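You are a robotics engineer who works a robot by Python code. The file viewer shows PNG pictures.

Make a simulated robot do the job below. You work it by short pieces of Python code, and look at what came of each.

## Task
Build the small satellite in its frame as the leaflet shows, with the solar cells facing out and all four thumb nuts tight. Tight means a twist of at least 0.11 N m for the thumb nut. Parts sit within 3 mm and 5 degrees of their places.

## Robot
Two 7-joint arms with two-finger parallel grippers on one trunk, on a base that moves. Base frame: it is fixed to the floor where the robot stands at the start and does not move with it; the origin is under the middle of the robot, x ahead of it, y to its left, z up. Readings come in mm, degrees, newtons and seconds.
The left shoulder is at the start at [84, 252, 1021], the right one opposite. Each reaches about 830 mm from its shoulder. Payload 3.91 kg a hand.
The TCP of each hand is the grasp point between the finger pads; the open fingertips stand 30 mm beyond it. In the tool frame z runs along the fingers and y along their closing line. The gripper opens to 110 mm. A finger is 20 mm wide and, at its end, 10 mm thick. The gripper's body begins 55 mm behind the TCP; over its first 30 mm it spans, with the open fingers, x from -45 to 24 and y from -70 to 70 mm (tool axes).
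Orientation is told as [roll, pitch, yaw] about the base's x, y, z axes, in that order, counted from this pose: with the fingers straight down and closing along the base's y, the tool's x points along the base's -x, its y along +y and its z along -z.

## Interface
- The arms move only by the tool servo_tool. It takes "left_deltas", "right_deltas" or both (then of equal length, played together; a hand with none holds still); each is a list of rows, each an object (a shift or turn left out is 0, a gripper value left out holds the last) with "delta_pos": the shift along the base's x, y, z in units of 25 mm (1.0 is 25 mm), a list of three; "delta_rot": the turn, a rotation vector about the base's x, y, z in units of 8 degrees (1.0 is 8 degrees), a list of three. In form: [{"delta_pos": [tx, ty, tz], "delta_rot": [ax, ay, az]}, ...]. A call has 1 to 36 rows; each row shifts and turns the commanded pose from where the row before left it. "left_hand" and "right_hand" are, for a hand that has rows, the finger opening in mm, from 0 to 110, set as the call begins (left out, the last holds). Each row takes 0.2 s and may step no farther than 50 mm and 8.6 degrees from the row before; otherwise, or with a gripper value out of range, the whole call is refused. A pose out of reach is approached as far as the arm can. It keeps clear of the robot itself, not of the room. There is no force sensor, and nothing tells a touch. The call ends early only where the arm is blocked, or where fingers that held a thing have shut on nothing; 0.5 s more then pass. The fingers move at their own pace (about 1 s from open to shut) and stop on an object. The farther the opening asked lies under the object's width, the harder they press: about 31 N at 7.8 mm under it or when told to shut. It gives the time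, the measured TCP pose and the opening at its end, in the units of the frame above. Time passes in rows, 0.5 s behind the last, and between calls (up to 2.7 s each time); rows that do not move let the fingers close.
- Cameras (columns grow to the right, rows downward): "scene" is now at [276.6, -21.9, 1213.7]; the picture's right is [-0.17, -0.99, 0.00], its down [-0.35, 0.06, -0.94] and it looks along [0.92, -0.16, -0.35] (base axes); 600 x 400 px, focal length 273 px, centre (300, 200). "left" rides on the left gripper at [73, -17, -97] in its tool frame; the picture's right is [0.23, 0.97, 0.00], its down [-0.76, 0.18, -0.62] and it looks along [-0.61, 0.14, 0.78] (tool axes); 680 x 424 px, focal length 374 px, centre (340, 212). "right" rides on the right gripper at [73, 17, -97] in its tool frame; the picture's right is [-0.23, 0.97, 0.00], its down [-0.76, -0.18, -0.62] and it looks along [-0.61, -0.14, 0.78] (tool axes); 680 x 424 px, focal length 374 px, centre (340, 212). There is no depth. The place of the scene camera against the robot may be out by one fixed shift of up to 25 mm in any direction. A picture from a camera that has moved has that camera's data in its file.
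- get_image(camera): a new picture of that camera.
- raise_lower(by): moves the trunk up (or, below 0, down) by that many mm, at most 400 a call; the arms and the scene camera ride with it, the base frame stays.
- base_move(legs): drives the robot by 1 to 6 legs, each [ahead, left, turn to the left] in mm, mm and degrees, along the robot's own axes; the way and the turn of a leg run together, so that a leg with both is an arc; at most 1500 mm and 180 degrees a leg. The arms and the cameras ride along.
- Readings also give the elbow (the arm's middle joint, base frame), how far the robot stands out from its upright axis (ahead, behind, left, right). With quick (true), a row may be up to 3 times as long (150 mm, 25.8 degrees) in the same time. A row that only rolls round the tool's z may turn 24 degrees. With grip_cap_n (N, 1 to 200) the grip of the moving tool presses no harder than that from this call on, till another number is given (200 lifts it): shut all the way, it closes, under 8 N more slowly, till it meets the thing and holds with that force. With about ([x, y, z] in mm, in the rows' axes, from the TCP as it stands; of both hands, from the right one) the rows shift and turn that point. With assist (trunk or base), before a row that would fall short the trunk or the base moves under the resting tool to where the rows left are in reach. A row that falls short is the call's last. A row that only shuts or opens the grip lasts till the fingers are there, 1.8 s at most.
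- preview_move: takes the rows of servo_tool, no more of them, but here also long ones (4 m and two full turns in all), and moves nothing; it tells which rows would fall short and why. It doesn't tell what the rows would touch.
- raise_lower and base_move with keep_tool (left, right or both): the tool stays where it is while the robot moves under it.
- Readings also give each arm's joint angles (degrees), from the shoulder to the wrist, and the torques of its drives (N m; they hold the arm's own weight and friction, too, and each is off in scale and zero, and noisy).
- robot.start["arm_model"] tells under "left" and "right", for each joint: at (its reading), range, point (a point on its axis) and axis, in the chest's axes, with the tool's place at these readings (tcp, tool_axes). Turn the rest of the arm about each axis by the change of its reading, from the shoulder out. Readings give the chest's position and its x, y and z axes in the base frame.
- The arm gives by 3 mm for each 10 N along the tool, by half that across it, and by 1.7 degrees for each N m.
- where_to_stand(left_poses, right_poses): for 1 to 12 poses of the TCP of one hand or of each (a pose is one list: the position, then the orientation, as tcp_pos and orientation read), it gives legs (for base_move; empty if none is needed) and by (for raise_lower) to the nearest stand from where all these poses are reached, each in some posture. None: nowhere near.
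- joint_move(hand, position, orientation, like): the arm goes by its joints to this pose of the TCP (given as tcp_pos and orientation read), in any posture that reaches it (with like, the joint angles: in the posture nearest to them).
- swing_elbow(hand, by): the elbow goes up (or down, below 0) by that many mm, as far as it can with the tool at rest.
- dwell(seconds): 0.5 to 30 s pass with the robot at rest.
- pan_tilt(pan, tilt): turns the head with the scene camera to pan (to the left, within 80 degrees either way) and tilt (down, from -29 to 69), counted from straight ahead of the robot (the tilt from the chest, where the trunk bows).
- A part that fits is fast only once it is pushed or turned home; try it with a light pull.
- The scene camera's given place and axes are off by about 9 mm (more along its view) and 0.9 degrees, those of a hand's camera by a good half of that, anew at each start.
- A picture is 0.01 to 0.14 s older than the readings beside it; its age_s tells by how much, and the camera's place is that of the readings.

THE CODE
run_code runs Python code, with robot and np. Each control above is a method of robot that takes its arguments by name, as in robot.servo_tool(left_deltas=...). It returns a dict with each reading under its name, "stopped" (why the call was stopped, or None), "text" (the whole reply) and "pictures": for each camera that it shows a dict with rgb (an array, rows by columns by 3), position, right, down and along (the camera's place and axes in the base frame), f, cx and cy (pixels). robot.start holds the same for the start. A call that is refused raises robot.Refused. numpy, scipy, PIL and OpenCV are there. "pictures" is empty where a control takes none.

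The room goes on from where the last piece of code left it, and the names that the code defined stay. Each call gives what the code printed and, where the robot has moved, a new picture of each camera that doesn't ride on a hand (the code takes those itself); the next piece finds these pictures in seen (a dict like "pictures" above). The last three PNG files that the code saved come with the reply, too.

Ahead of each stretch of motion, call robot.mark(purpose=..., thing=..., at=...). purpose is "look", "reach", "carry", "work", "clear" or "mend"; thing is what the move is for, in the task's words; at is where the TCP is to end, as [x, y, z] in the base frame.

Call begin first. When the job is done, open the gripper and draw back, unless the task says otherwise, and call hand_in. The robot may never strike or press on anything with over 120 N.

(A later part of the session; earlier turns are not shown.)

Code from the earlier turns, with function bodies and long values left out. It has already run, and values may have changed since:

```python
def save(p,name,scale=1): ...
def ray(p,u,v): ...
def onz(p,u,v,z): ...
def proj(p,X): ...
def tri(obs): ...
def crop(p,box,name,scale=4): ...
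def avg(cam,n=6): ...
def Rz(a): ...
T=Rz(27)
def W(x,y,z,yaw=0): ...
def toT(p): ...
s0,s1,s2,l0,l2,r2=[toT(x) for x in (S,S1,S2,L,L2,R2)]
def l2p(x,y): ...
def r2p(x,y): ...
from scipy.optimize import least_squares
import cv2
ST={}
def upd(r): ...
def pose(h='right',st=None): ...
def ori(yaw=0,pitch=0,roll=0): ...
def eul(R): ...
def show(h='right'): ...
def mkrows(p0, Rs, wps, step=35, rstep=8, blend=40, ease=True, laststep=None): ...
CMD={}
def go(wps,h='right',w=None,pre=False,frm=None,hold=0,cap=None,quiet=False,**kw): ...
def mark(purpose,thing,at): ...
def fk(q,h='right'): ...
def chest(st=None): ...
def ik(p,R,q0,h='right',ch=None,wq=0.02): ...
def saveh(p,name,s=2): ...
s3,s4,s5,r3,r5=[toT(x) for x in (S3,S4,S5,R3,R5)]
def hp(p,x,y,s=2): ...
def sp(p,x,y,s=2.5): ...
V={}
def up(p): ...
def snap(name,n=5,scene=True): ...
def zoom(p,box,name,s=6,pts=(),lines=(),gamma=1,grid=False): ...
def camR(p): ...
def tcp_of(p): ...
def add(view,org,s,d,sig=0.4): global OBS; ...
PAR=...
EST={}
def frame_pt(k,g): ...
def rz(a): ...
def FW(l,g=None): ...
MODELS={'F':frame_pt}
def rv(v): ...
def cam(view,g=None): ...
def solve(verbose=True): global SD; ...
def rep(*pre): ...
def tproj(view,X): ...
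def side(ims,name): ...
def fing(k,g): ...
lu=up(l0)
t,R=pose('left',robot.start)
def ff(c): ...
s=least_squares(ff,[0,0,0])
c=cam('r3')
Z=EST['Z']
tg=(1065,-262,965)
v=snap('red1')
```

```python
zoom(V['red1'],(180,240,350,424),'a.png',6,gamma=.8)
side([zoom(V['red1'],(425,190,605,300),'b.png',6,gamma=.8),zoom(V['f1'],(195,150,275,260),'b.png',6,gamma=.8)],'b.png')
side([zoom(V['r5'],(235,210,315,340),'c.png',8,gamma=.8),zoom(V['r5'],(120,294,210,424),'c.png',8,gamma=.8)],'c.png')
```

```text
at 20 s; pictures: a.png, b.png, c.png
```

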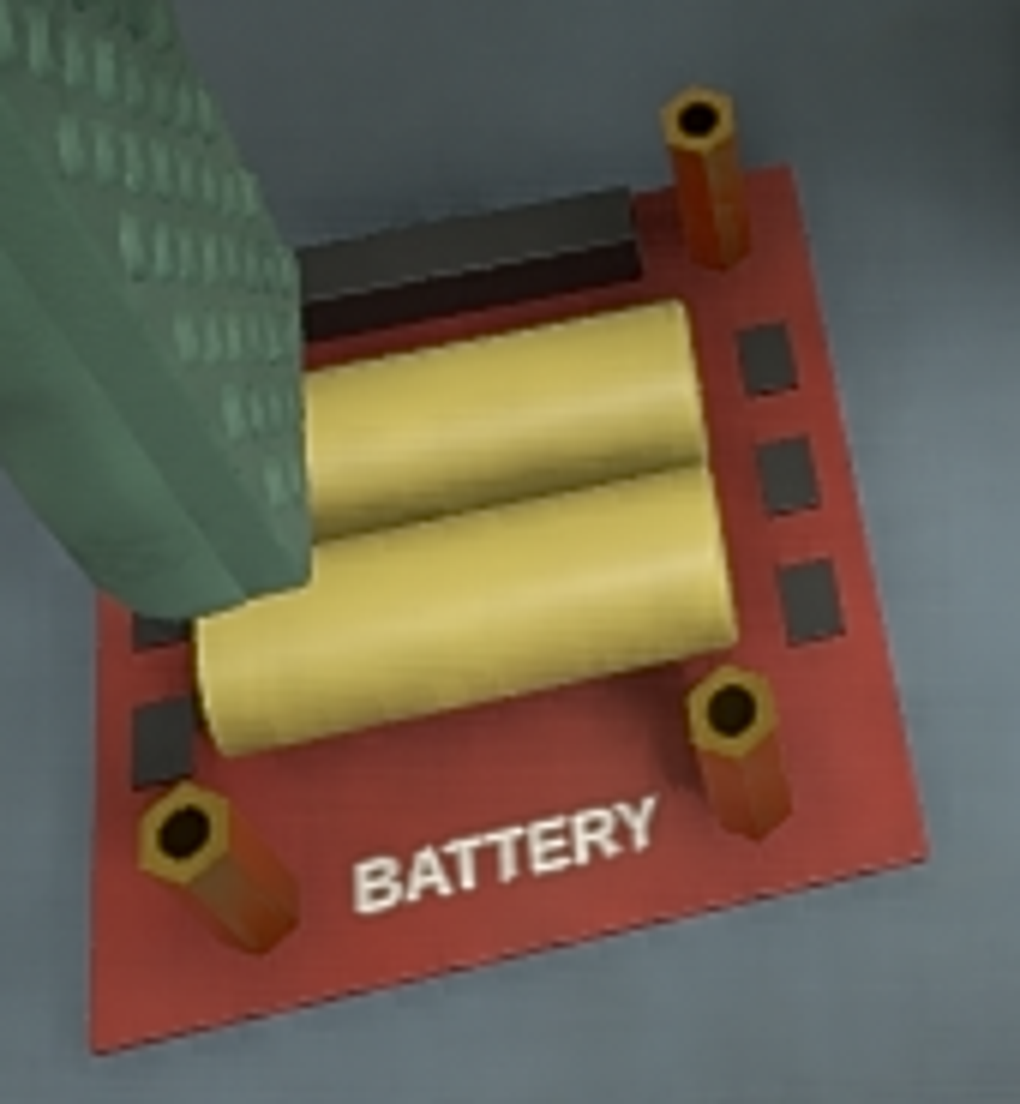

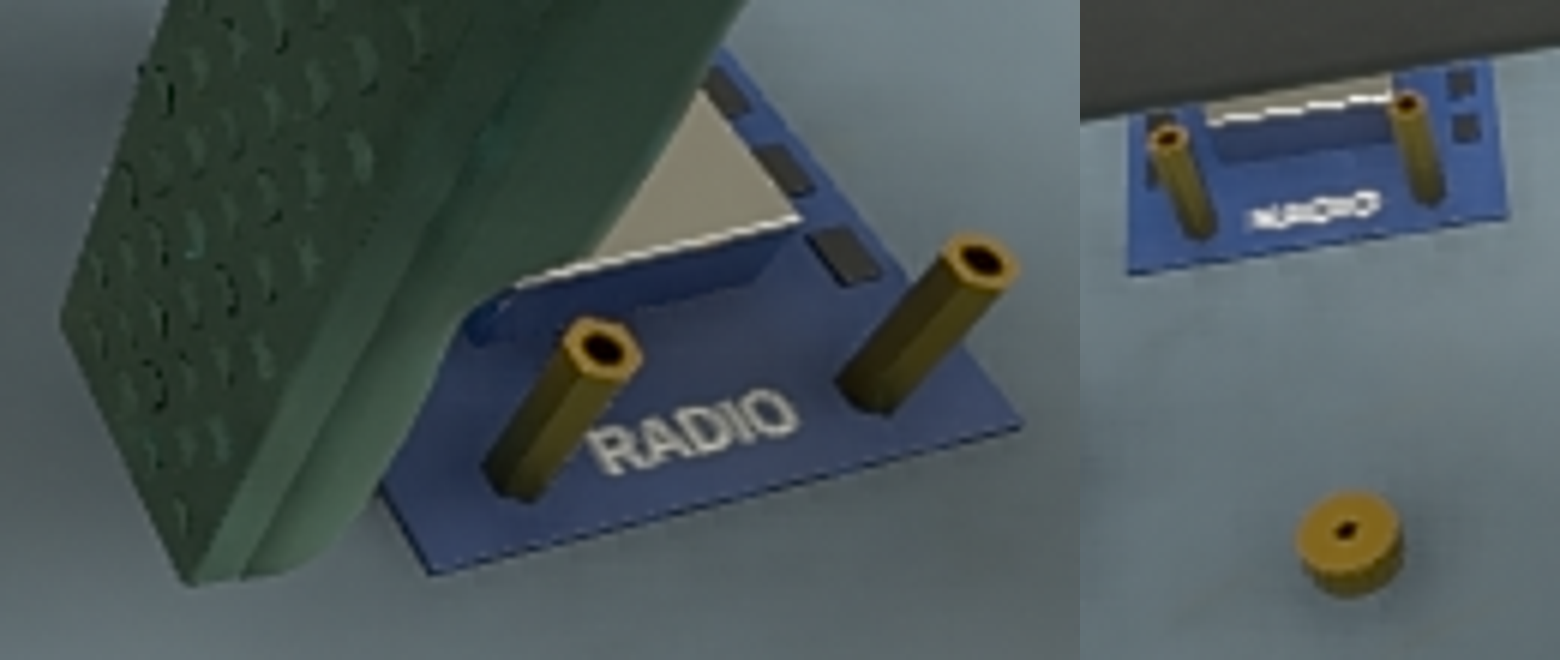

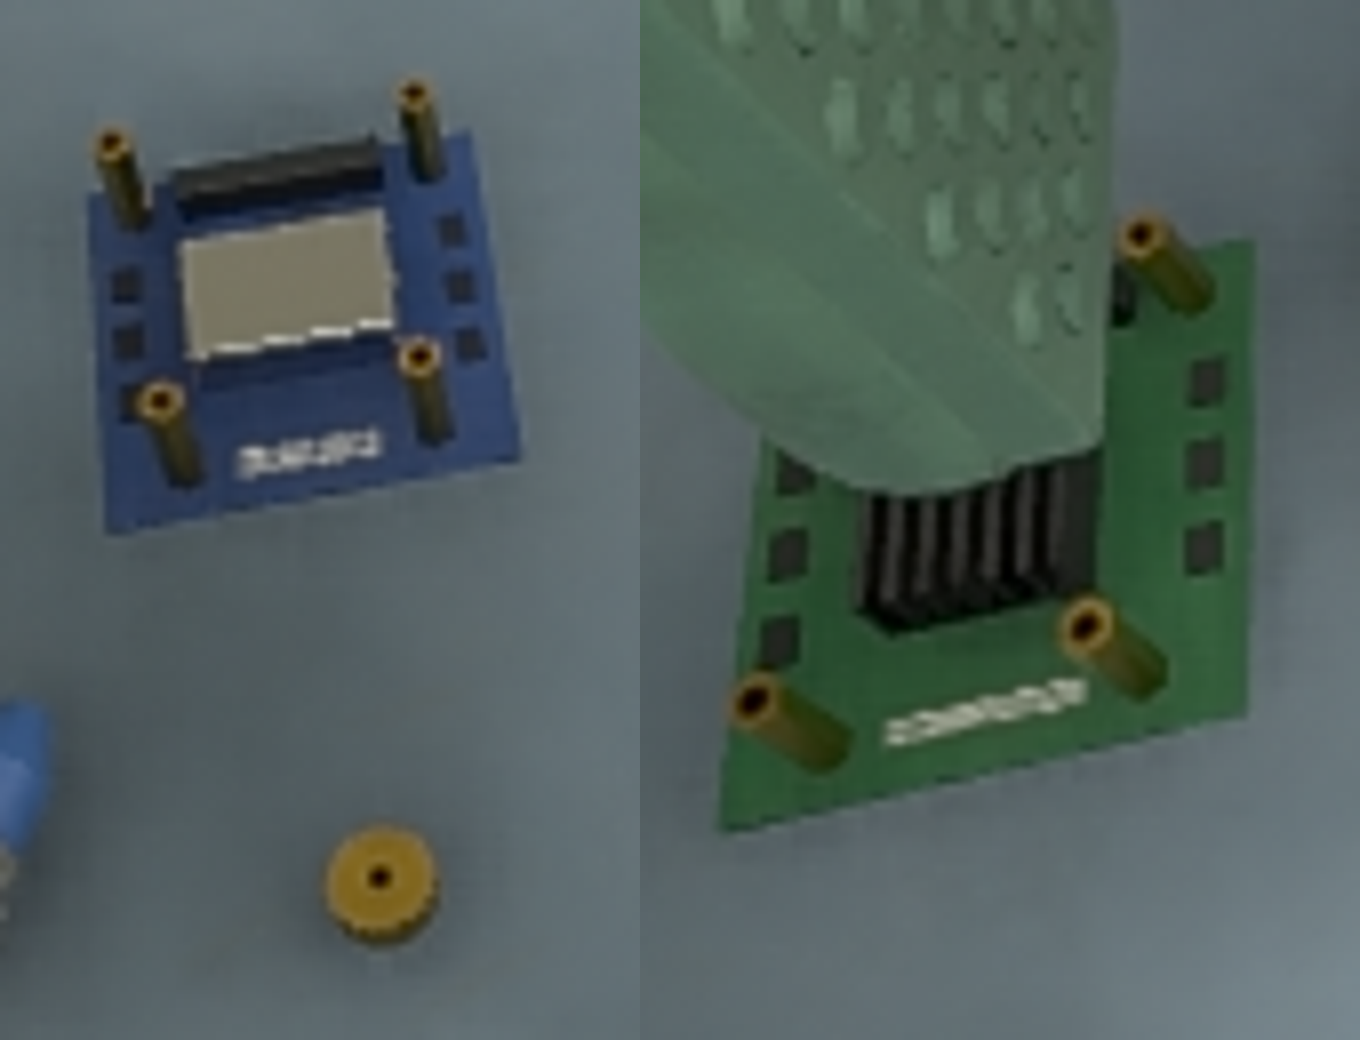

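```python
PAR.update({'b.hx':(40,3),'b.hy':(40,3),'b.t':(1.2,.5),'b.hz':(31,3),'R.x':(1106,30),'R.y':(-222,30),'R.yaw':(0,20),'G.x':(992,30),'G.y':(-268,30),'G.yaw':(0,20),'B.x':(1130,30),'B.y':(-410,30),'B.yaw':(0,20)})
def board_l(k,g):
    sx=1 if k[1]=='B' else -1; sy=1 if k[2]=='L' else -1
    l=(g['b.hx'],g['b.hy'],g['b.t']) if k[0]=='c' else (g['F.rx'+k[1]],g['F.ry'+k[1]],g['b.hz'])
    return np.array([sx*l[0],sy*l[1],l[2]])
def board_pt(k,g):
    n=k[0]; return np.array([g[n+'.x'],g[n+'.y'],g['Z']])+rz(g[n+'.yaw'])@board_l(k[2:],g)
for n in 'RGB': MODELS[n]=board_pt
add('red1',(180,240),6,{'R.hFL':(184,832),'R.hFR':(731,711),'R.hBR':(697,118)},.25)
add('red1',(180,240),6,{'R.cFL':(90,1052),'R.cFR':(931,858),'R.cBR':(793,166)})
add('red1',(180,240),6,{'@.Lf.76':(299,255),'@.Ln.76':(312,587)},.6)
add('red1',(425,190),6,{'@.Rf.76':(57,321),'@.Rn.76':(189,588)},.6)
add('red1',(425,190),6,{'B.hFL':(602,348),'B.hFR':(982,261),'B.cFL':(431,573),'B.cFR':(1025,423)},.3)
add('red1',(0,0),2,{'nutB':(1306.5,780)})
add('f1',(195-180,150),6,{'B.hFL':(1168,138),'B.hFR':(1407,103),'B.cFL':(1127,273),'B.cFR':(1510,215),'nutB':(1346,530)},.3)
add('r5',(235,210),8,{'B.hFL':(160,400),'B.hFR':(419,355),'B.hBL':(111,143),'B.hBR':(413,92),'B.cFL':(106,536),'B.cFR':(523,459),'B.cBR':(472,130),'B.cBL':(86,193),'nutB':(379,877)},.3)
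add('r5',(120-80,294),8,{'G.hFL':(755,700),'G.hFR':(1085,626),'G.hBR':(1141,235),'G.cFL':(718,832),'G.cFR':(1248,715),'G.cBR':(1256,236)},.3)
add('r3',(140,150),9,{'R.cFL':(215,488),'R.cFR':(637,435),'R.hFL':(255,345),'R.hFR':(511,313),'G.hBL':(481,497),'G.hBR':(813,442),'G.hFL':(509,762),'G.hFR':(792,712),'G.cFL':(464,910),'G.cFR':(922,826),'G.cBR':(899,492)},.35)
solve();rep('F','Z','c','@','f','k','b','R','G','B','nut','red1','r5')
c=cam('red1')
def BL(n,X): return rz(-EST[n+'.yaw'])@(X-[EST[n+'.x'],EST[n+'.y'],EST['Z']])
for zz in (10,14,18):
    print(zz,[BL('R',onz(c,180+x/6,240+y/6,EST['Z']+zz)) for x,y in [(222,757),(738,640),(708,465),(683,299),(196,640)]])
```

```text
rms 0.2792530619823183 outl [('red1', '@.Lf.76', [-0.0, 1.6])]
F.x 883.87±0.57; F.y -528.23±0.38; F.yaw -0.24±0.09; Z 817.32±0.99; F.scx 50.28±0.20; F.scy 74.54±0.23; F.scz 4.54±0.65; F.ba 64.43±0.18; F.baz 18.66±0.67; F.eo 58.76±0.22; F.ei 41.69±0.19; F.ey 81.04±0.22; F.ez 2.14±0.45; F.po 50.46±0.14; F.poz 119.49±0.65; F.rxB 30.90±0.19; F.rxF 31.24±0.16; F.ryB 30.06±0.12; F.ryF 24.02±0.08; F.rtz 131.14±0.66; F.rbz 25.57±0.66; c0 -12.88±0.39; c3 -0.18±0.06; c1 -2.86±0.19; c4 -0.23±0.09; c2 8.48±0.59; c5 -0.13±0.08; f 0.00±0.00; k1 -0.00±0.00; @.z 29.91±0.30; @.hw 9.75±0.10; @.x 0.06±0.20; @.dy 0.26±0.18; b.hx 40.12±0.14; b.hy 40.04±0.11; b.t 1.07±0.45; b.hz 29.11±0.50; R.x 1107.39±0.66; R.y -219.27±0.46; R.yaw -3.40±0.14; G.x 997.54±0.62; G.y -266.18±0.45; G.yaw -0.44±0.19; B.x 1134.88±0.70; B.y -422.72±0.49; B.yaw -1.33±0.16; f1:0 -0.13±0.31; f1:1 0.32±0.31; f1:2 -0.28±0.32; f1:3 0.02±0.05; f1:4 0.04±0.05; f1:5 0.00±0.05; r5:0 0.13±0.32; r5:1 -0.16±0.32; r5:2 0.14±0.35; r5:3 -0.01±0.05; r5:4 -0.02±0.05; r5:5 -0.01±0.05; red1:0 0.08±0.37; red1:1 -0.15±0.37; red1:2 0.14±0.36; red1:3 -0.02±0.05; red1:4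 -0.01±0.06; red1:5 0.01±0.06; nutB:0 1010.49±0.60; nutB:1 -424.28±0.43; nutB:2 830.44±0.87
10 [array([-18.6,  25.4,  10. ]), array([-18.2, -25.2,  10. ]), array([  0.6, -24.9,  10. ]), array([ 20.3, -25. ,  10. ]), array([-6.5, 27.8, 10. ])]
14 [array([-20.1,  24.4,  14. ]), array([-19.7, -25.3,  14. ]), array([ -1.1, -25. ,  14. ]), array([ 18.2, -25.1,  14. ]), array([-8.2, 26.8, 14. ])]
18 [array([-21.5,  23.5,  18. ]), array([-21.1, -25.4,  18. ]), array([ -2.9, -25.1,  18. ]), array([ 16.1, -25.2,  18. ]), array([-9.8, 25.8, 18. ])]
at 20 s; pictures: none, as the robot has not moved
```

```python
zoom(s3,(10,0,240,190),'a.png',6,gamma=.6)
zoom(V['s_f1'],(400,0,600,160),'b.png',6,gamma=.6)
save(up(toT(avg('left'))),'c.png',1.5)
```

```text
at 20 s; pictures: a.png, b.png, c.png
```

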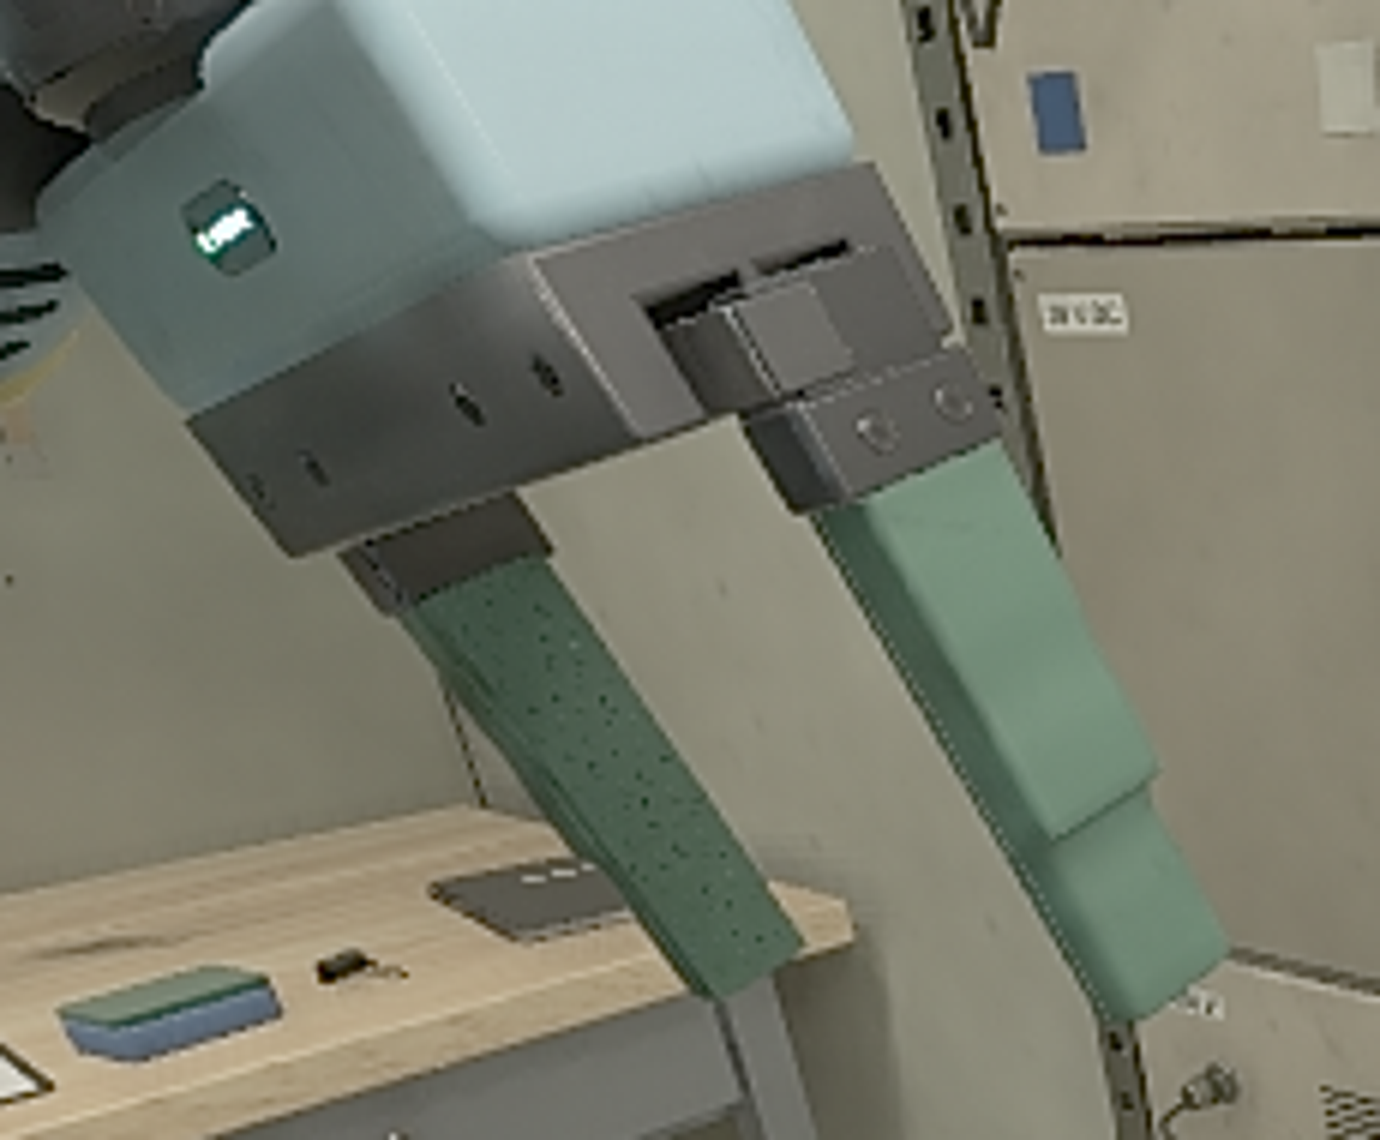

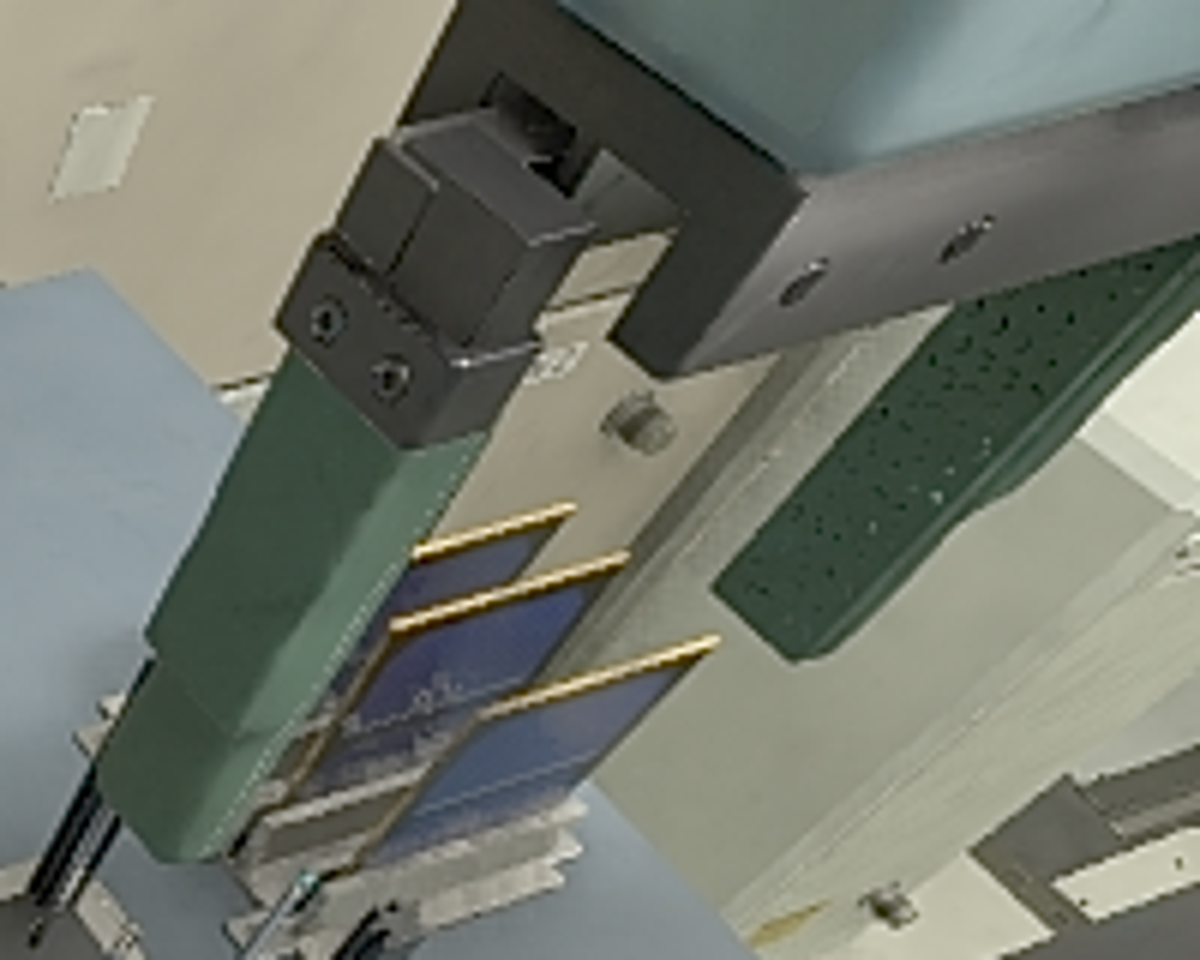

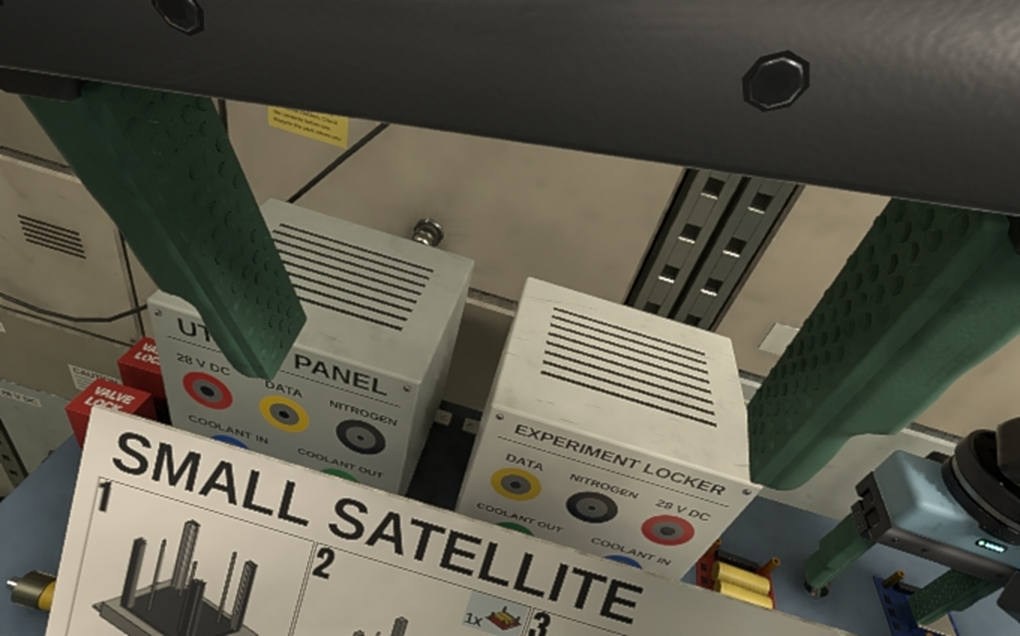

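```python
Z=EST['Z'];g_=np.array([EST['R.x'],EST['R.y'],Z+36])
mark('reach','red battery board',g_)
go([(g_+[0,0,55],ori(EST['R.yaw'])),(g_,None)],step=25,blend=30,frm=CMD['right'])
v=snap('red2'); 
def boardlines(c,o,R):
    g=EST
    return [proj(c,[o+R@board_l('c'+k,g) for k in ['FL','FR','BR','BL','FL']])],proj(c,[o+R@board_l('h'+k,g) for k in ['FL','FR','BR','BL']])
l,p=boardlines(cam('red2'),np.array([EST['R.x'],EST['R.y'],Z]),rz(EST['R.yaw']))
zoom(v,(160,120,520,424),'a.png',4,pts=p,lines=l,gamma=.8);print(g_,tcp_of(v)[0],eul(tcp_of(v)[1]))
```

```text
t 21.8 right [1108.53 -218.7   855.1 ] [ 0.2 -0.2 -3.4] w 76.0 stopped None
   q [115.4, 2.2, -99.4, 56.4, 92.7, -80.1, 57.5] tau [21.66, -0.78, 6.42, -0.44, -0.03, 0.07, -0.05] elbow [ 904. -448. 1096.] chest [ 555. -213. 1127.]
[1107.4 -219.3  853.3] [1107.  -220.   853.4] [ 0.2 -0.1 -3.4]
at 22 s; pictures: scene, a.png
```

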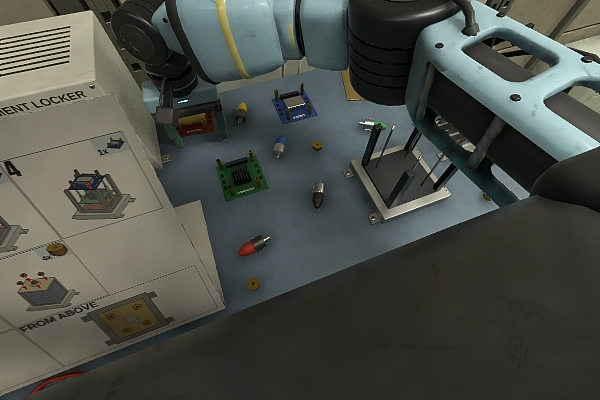

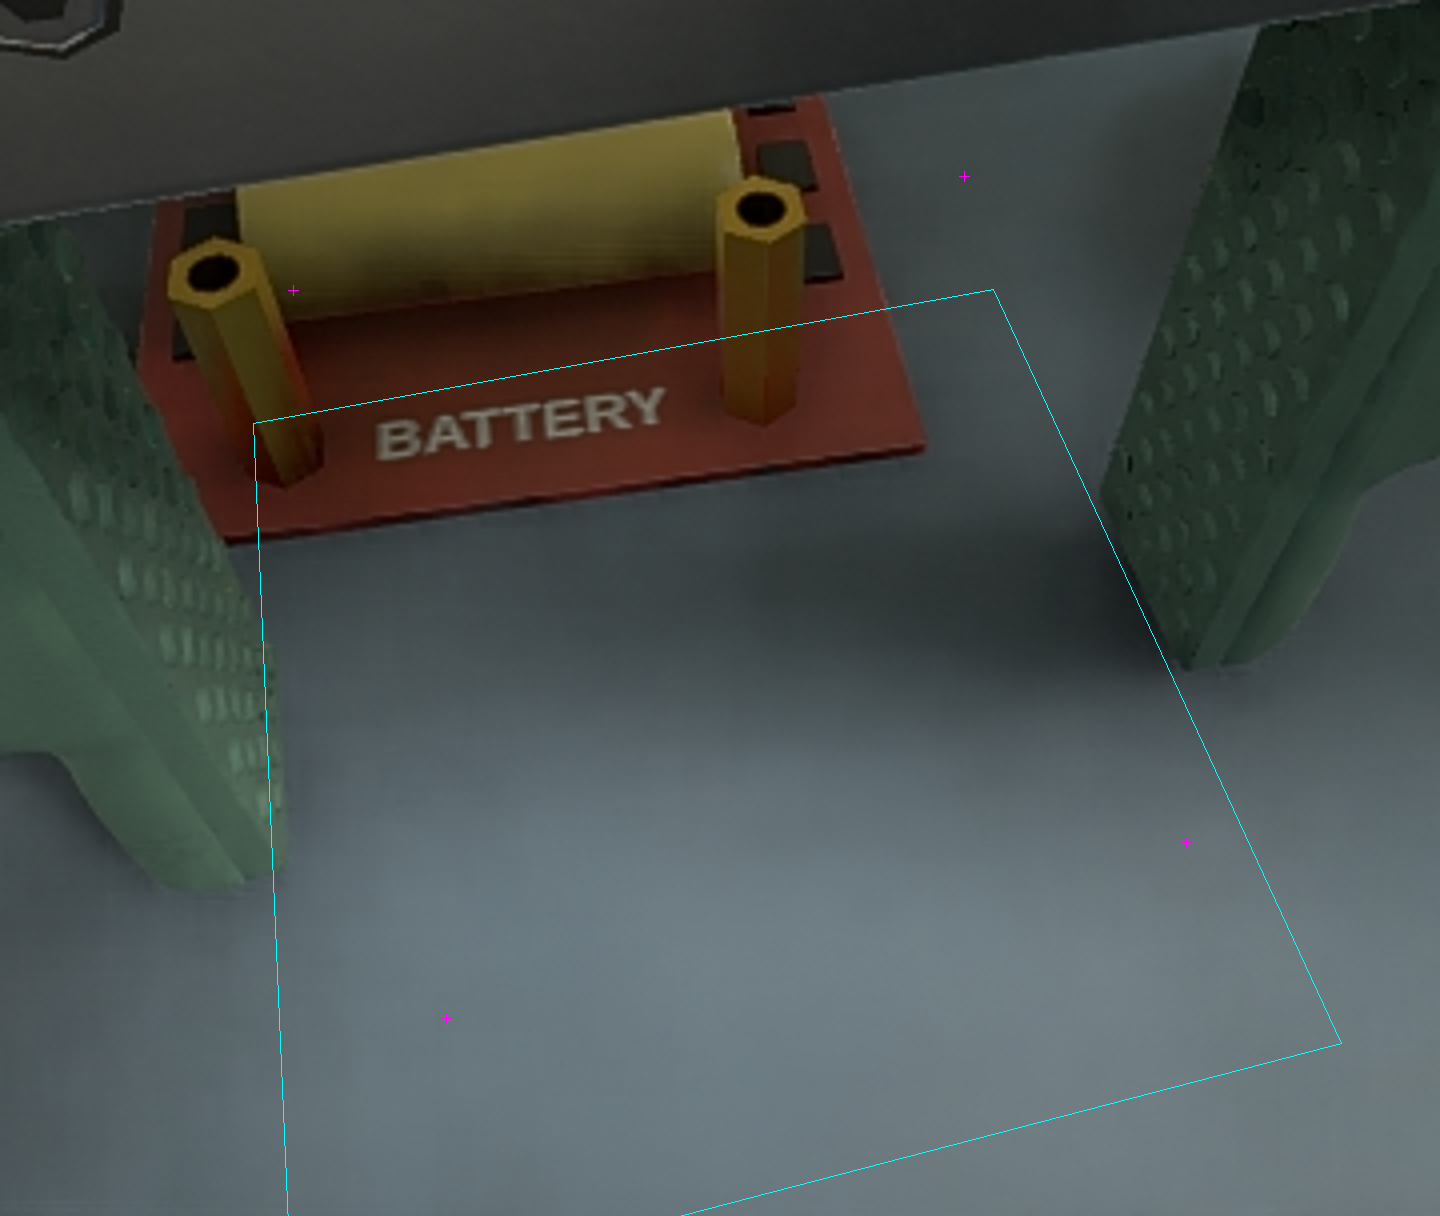

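```python
PAR.update({'Q.x':(1175,30),'Q.y':(-215,30),'Q.yaw':(0,20)});MODELS['Q']=board_pt
add('red2',(160,120),4,{'Q.hFL':(213,273),'Q.hFR':(761,209),'Q.cFR':(928,443)},.3)
solve();rep('Q','Z','red2')
save(V['s_red2'],'a.png',2.5);save(V['red2'],'b.png',2)
zoom(up(toT(avg('left'))),(430,250,680,424),'c.png',5,gamma=.7)
print(np.cumsum([T.T@np.array(r['delta_pos'])*25 for r in mkrows((1065,-262,965),ori(-3),[(g_+[0,0,55],ori(EST['R.yaw'])),(g_,None)],step=25,blend=30)],0)+[1065,-262,965])
tg=np.array([EST['Q.x'],EST['Q.y'],Z+36])
print(ik(tg,ori(EST['Q.yaw']),np.array(ST['right_joint angles'])))
go([(g_+[0,0,35],None),(tg+[0,0,35],ori(EST['Q.yaw'])),(tg,None)],pre=True)
```

```text
rms 0.28018738640234425 outl [('red1', '@.Lf.76', [-0.0, 1.6])]
Z 817.28±0.88; Q.x 1172.25±0.62; Q.y -212.32±0.45; Q.yaw -7.13±0.24; red2:0 0.00±0.40; red2:1 -0.00±0.40; red2:2 0.05±0.33; red2:3 -0.00±0.06; red2:4 0.01±0.06; red2:5 0.00±0.06
[[1071.  -255.9  956.9]
 [1083.1 -243.8  940.8]
 [1095.1 -231.6  924.4]
 [1103.8 -222.9  905.8]
 [1107.3 -219.4  884.9]
 [1107.4 -219.3  861.6]
 [1107.4 -219.3  853.3]]
(array([112. , -17.5, -96.4,  10.8,  93. , -81.2,  35.7]), np.float64(7.935171466576855), array([ 879. , -336.3, 1079. ]))
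6 right hand would fall short: row 4, 5, 6 (row 4: the arm is stretched; short by 5.0 mm and 0.0 degrees; the last pose is in reach with the trunk moved by -100.0 mm; with assist the robot looks for a place from which the rows are in reach)
at 22 s; pictures: scene, a.png, b.png, c.png
```

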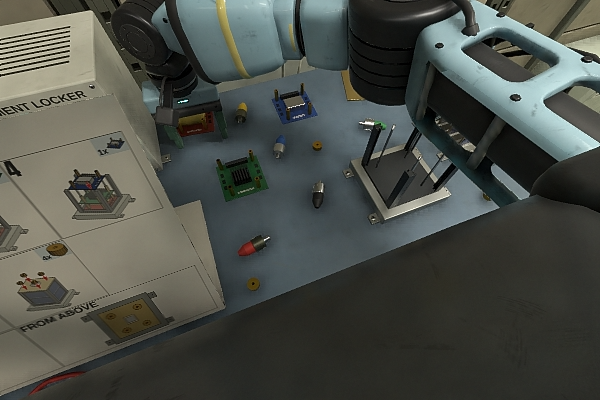

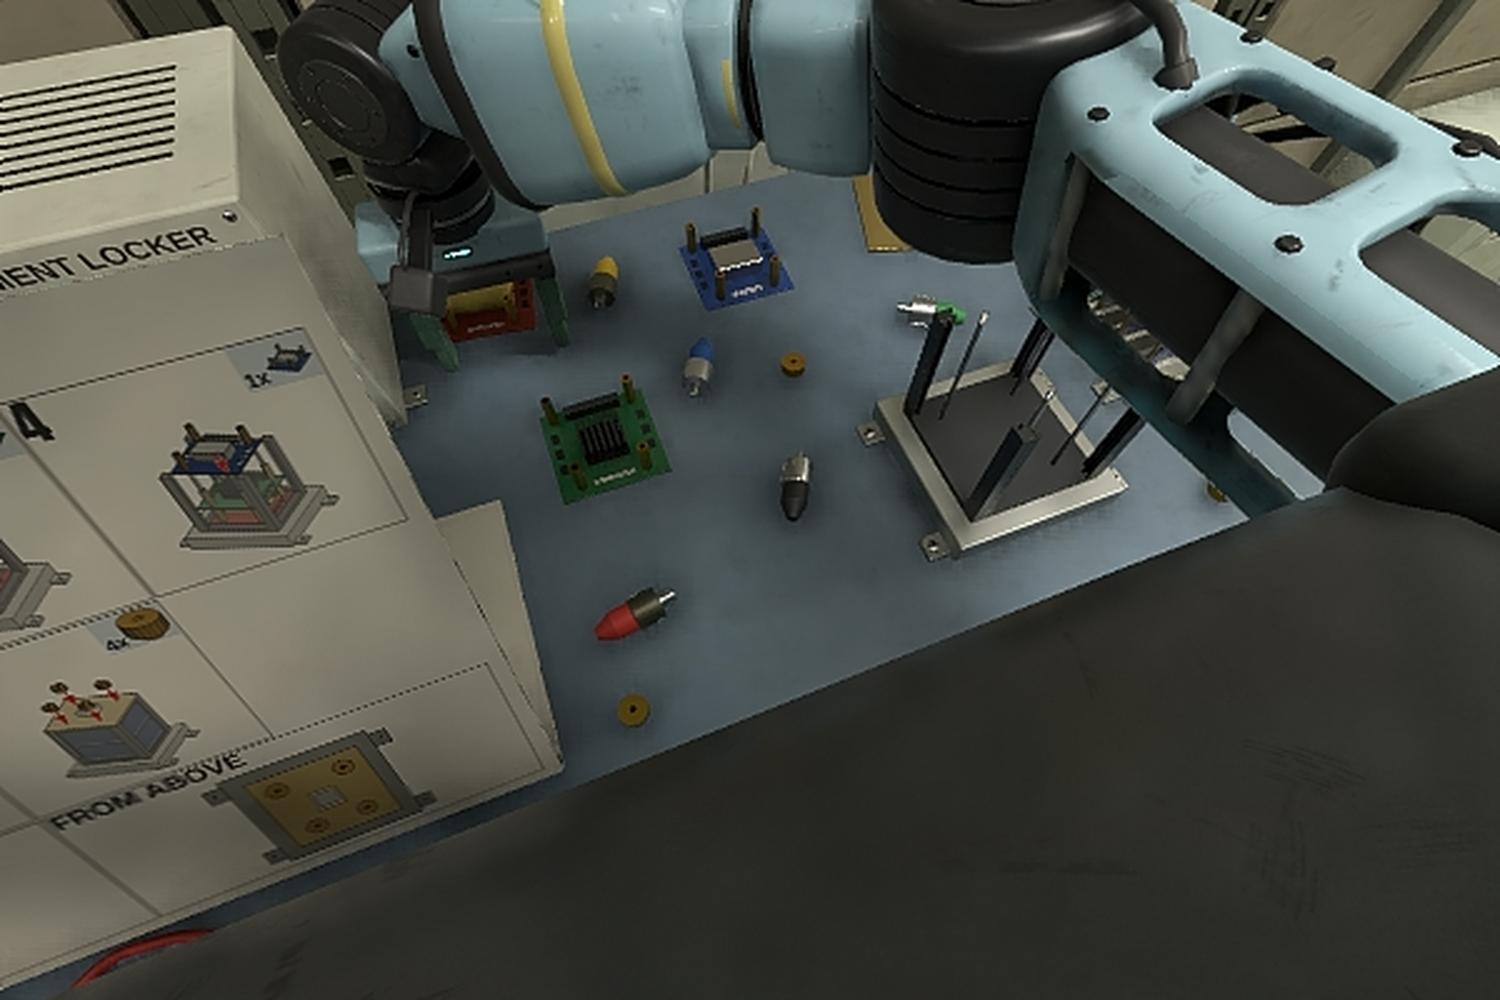

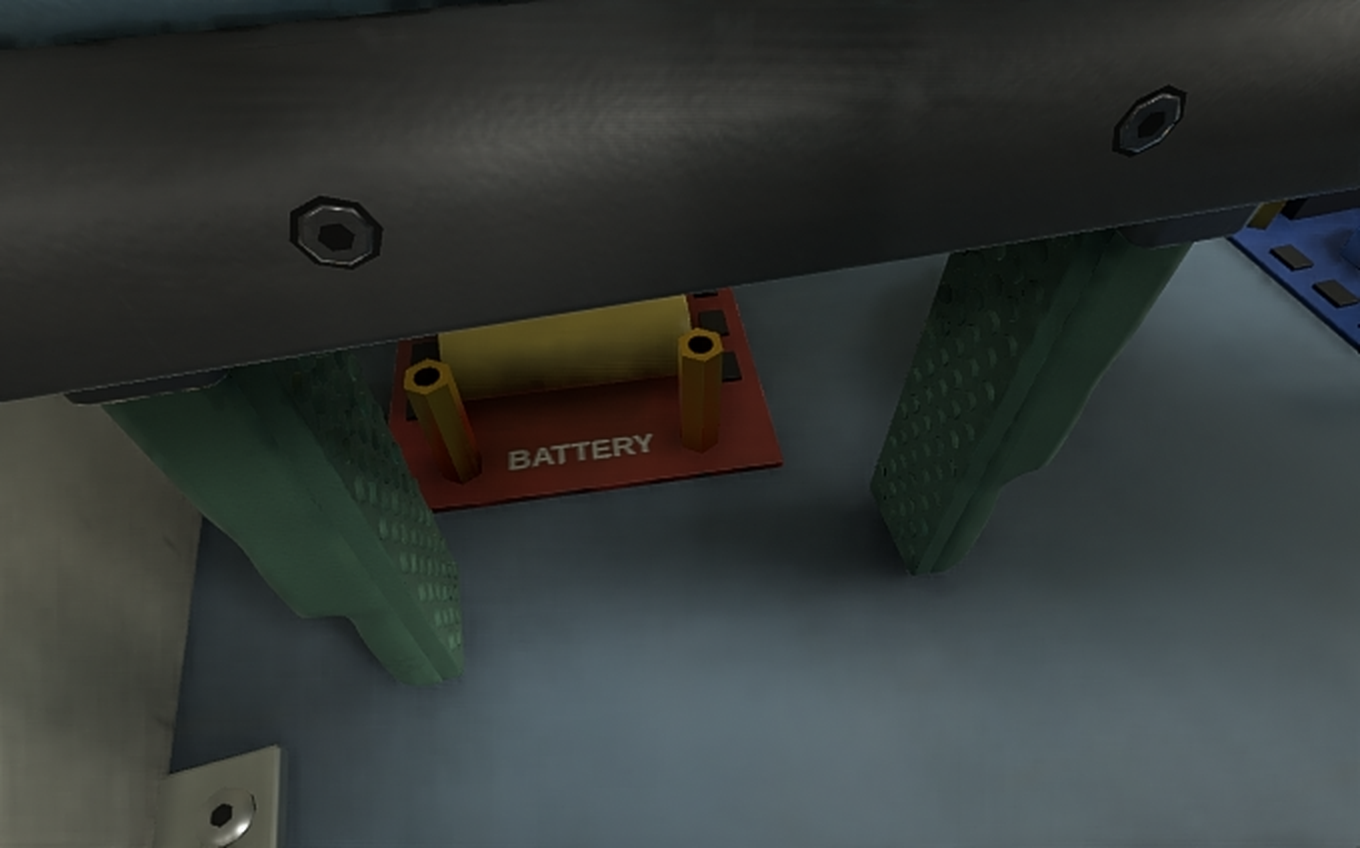

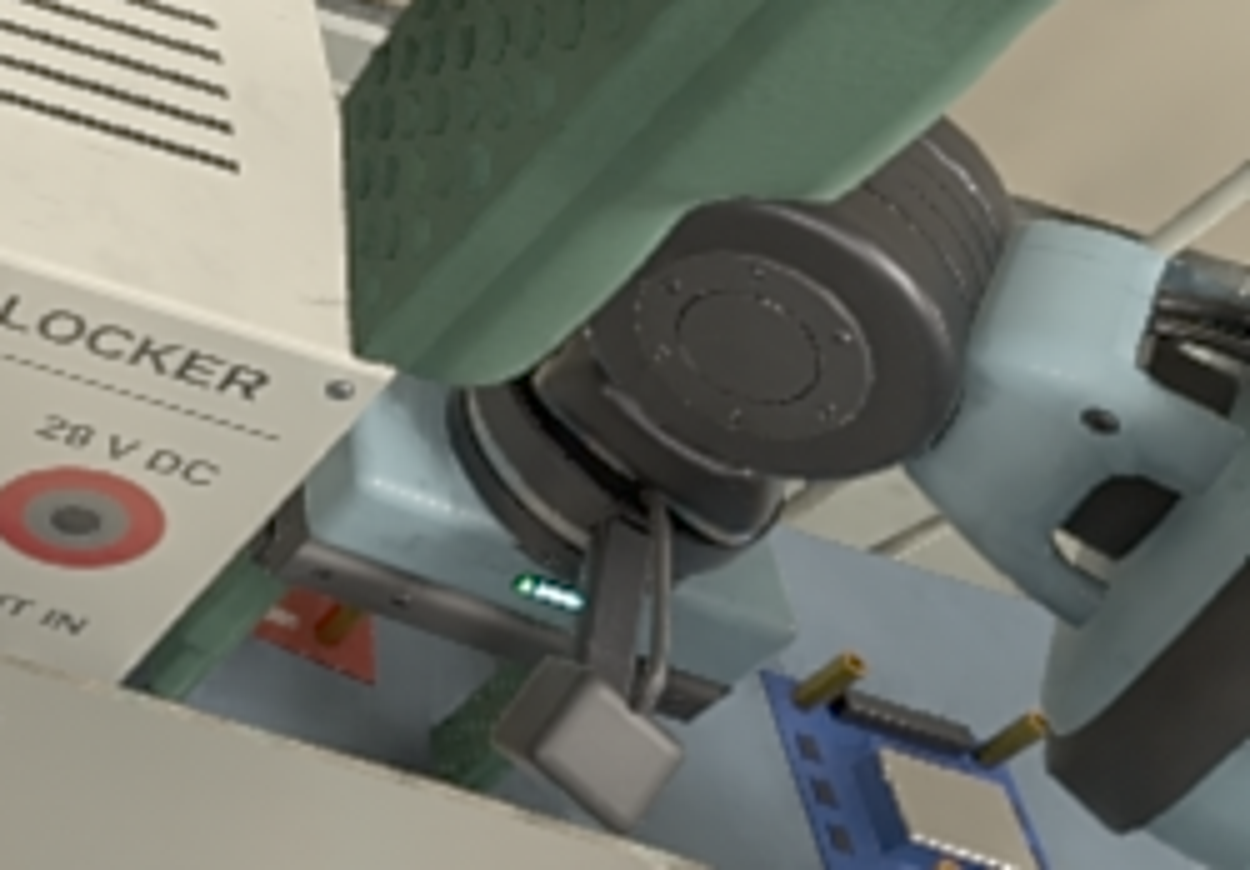

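```python
c=cam('red2');print('locker',onz(c,203/2,520/2,Z),onz(c,170/2,775/2,Z))
mid=np.array([1140,-220,905.])
mark('mend','red battery board',mid)
go([(g_+[0,0,40],None),(mid,ori(-6))],frm=CMD['right'],step=25,blend=20)
r=upd(robot.base_move(legs=[[18,60,0]],keep_tool='right'));print(r['stopped'],r['robot x, y, heading']);show()
v=snap('red3')
l,p=boardlines(cam('red3'),np.array([EST['Q.x'],EST['Q.y'],Z]),rz(EST['Q.yaw']))
zoom(v,(160,120,520,424),'a.png',4,pts=p,lines=l,gamma=.8);print(tcp_of(v)[0],eul(tcp_of(v)[1]))
```

```text
locker [1147.6 -134.4  817.3] [1099.5 -134.2  817.3]
t 23.1 right [1139.69 -220.77  906.2 ] [ 0.3 -0.1 -5.7] w 76.0 stopped None
   q [118.6, -2.5, -95.7, 43.4, 94.3, -85.9, 51.4] tau [23.25, 0.34, 5.11, -0.13, -0.06, 0.11, 0.03] elbow [ 906. -421. 1117.] chest [ 555. -213. 1127.]
None [534.8, 100.0, 27.2]
t 25.1 right [1139.74 -220.68  906.  ] [ 0.3 -0.2 -5.8] w 76.0 stopped None
   q [120.5, 11.1, -97.6, 62.3, 95.0, -84.2, 56.6] tau [21.93, -0.08, 6.81, -0.72, 0.07, 0.04, -0.03] elbow [ 922. -440. 1125.] chest [ 574. -154. 1126.]
[1140.3 -221.4  906. ] [ 0.3 -0.2 -5.7]
at 25 s; pictures: scene, a.png
```

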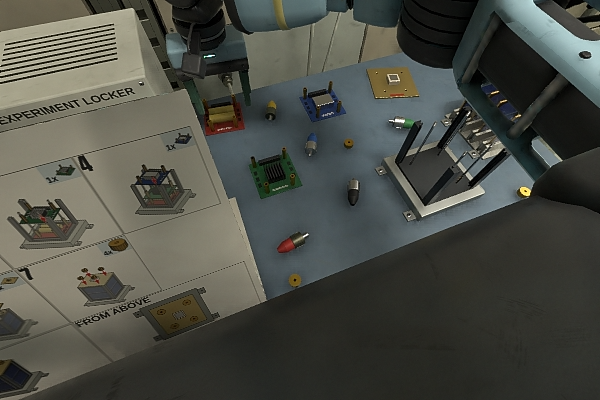

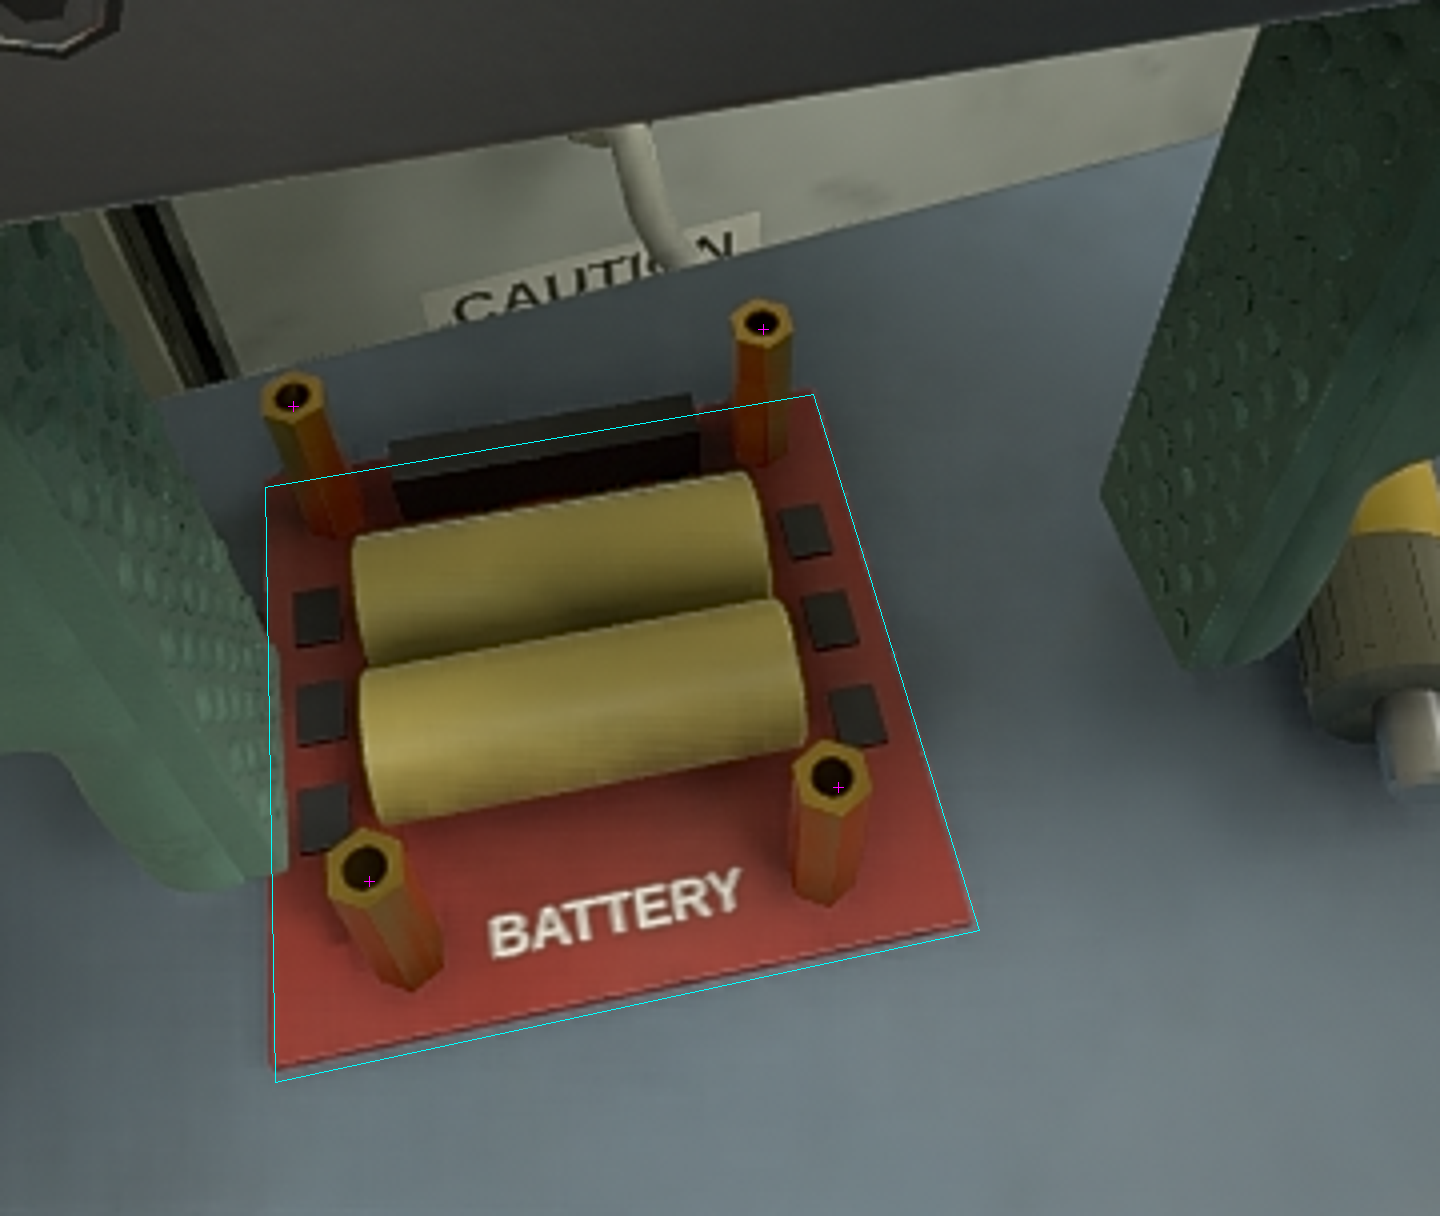

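```python
from scipy import ndimage as ndi
VSIG=(.6,.08)
def hole(p,uv,r,ch=None):
    # centre of a dark hole of about r px, by radial edges
    a=p['rgb'][...,:2].mean(2) if ch is None else p['rgb']@np.array(ch); uv=np.array(uv,float)
    for it in range(4):
        th=np.linspace(0,2*np.pi,48,endpoint=False); rr=np.linspace(.3*r,1.7*r,57)
        X=uv[0]+np.outer(np.cos(th),rr);Y=uv[1]+np.outer(np.sin(th),rr)
        pr=ndi.map_coordinates(a,[Y-.5,X-.5],order=3,mode='nearest'); gr=np.gradient(pr,axis=1)
        k=gr.argmax(1); E=np.c_[X[np.arange(48),k],Y[np.arange(48),k]]
        el=cv2.fitEllipse(E.astype(np.float32)); uv=np.array(el[0])
    return uv,np.array(el[1])
def addholes(view,org,s,d,r,sig=.2):
    out={}
    for k,(x,y) in d.items():
        u0=np.array([org[0]+x/s,org[1]+y/s]); uv,ax=hole(V[view],u0,r); print(k,np.round(uv-u0,2),ax,end=' | '); out[k]=uv
    print(); add(view,(0,0),1,out,sig)
addholes('red3',(160,120),4,{'Q.hFL':(365,867),'Q.hFR':(832,777),'Q.hBL':(292,397),'Q.hBR':(762,322)},4.5)
add('red3',(160,120),4,{'Q.cFL':(270,1068),'Q.cFR':(974,919),'Q.cBR':(812,388),'Q.cBL':(263,479)})
solve();rep('Q','Z','red3','c','b','F.r')
Z=EST['Z'];g_=np.array([EST['Q.x']+.5,EST['Q.y'],Z+36])
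def cur(): return tcp_of(V[[k for k in V if not k.startswith('s_')][-1]])
mark('mend','red battery board',g_)
go([(g_+[0,0,40],ori(EST['Q.yaw'])),(g_,None)],step=25,blend=15,frm=cam('red3')['tcp'],w=70)
v=snap('red4')
l,p=boardlines(cam('red4'),np.array([EST['Q.x'],EST['Q.y'],Z]),rz(EST['Q.yaw']))
zoom(v,(160,120,520,424),'a.png',4,pts=p,lines=l,gamma=.8);print(g_,tcp_of(v)[0],eul(tcp_of(v)[1]))
```

```text
Q.hFL [-0.1  0.3] [10.4 12.2] | Q.hFR [0.1 0.1] [10.2 10.7] | Q.hBL [ 0.1 -0. ] [6.8 9.1] | Q.hBR [0.  0.2] [6.5 8.6] | 
rms 0.27479921041944694 outl [('red1', '@.Lf.76', [-0.0, 1.7])]
Z 817.33±0.93; F.rxB 30.93±0.17; F.rxF 31.24±0.16; F.ryB 30.08±0.09; F.ryF 24.07±0.07; F.rtz 131.04±0.65; F.rbz 25.44±0.65; c0 -12.90±0.39; c3 -0.18±0.06; c1 -2.83±0.20; c4 -0.23±0.10; c2 8.49±0.59; c5 -0.10±0.08; b.hx 40.03±0.12; b.hy 40.12±0.11; b.t 1.14±0.45; b.hz 28.93±0.49; Q.x 1172.95±0.61; Q.y -212.39±0.45; Q.yaw -7.41±0.12; red3:0 -0.54±0.44; red3:1 -0.11±0.43; red3:2 -0.24±0.37; red3:3 -0.01±0.07; red3:4 0.01±0.07; red3:5 0.02±0.08
t 26.5 right [1173.36 -210.43  853.9 ] [-0.2  0.2 -7.4] w 70.0 stopped None
   q [114.1, 1.5, -97.3, 41.6, 92.7, -82.0, 47.6] tau [22.99, 0.14, 5.05, -0.05, -0.08, 0.08, 0.05] elbow [ 923. -384. 1088.] chest [ 574. -152. 1125.]
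[1173.5 -212.4  853.3] [1173.3 -210.3  853.2] [-0.2  0.2 -7.5]
at 26 s; pictures: scene, a.png
```

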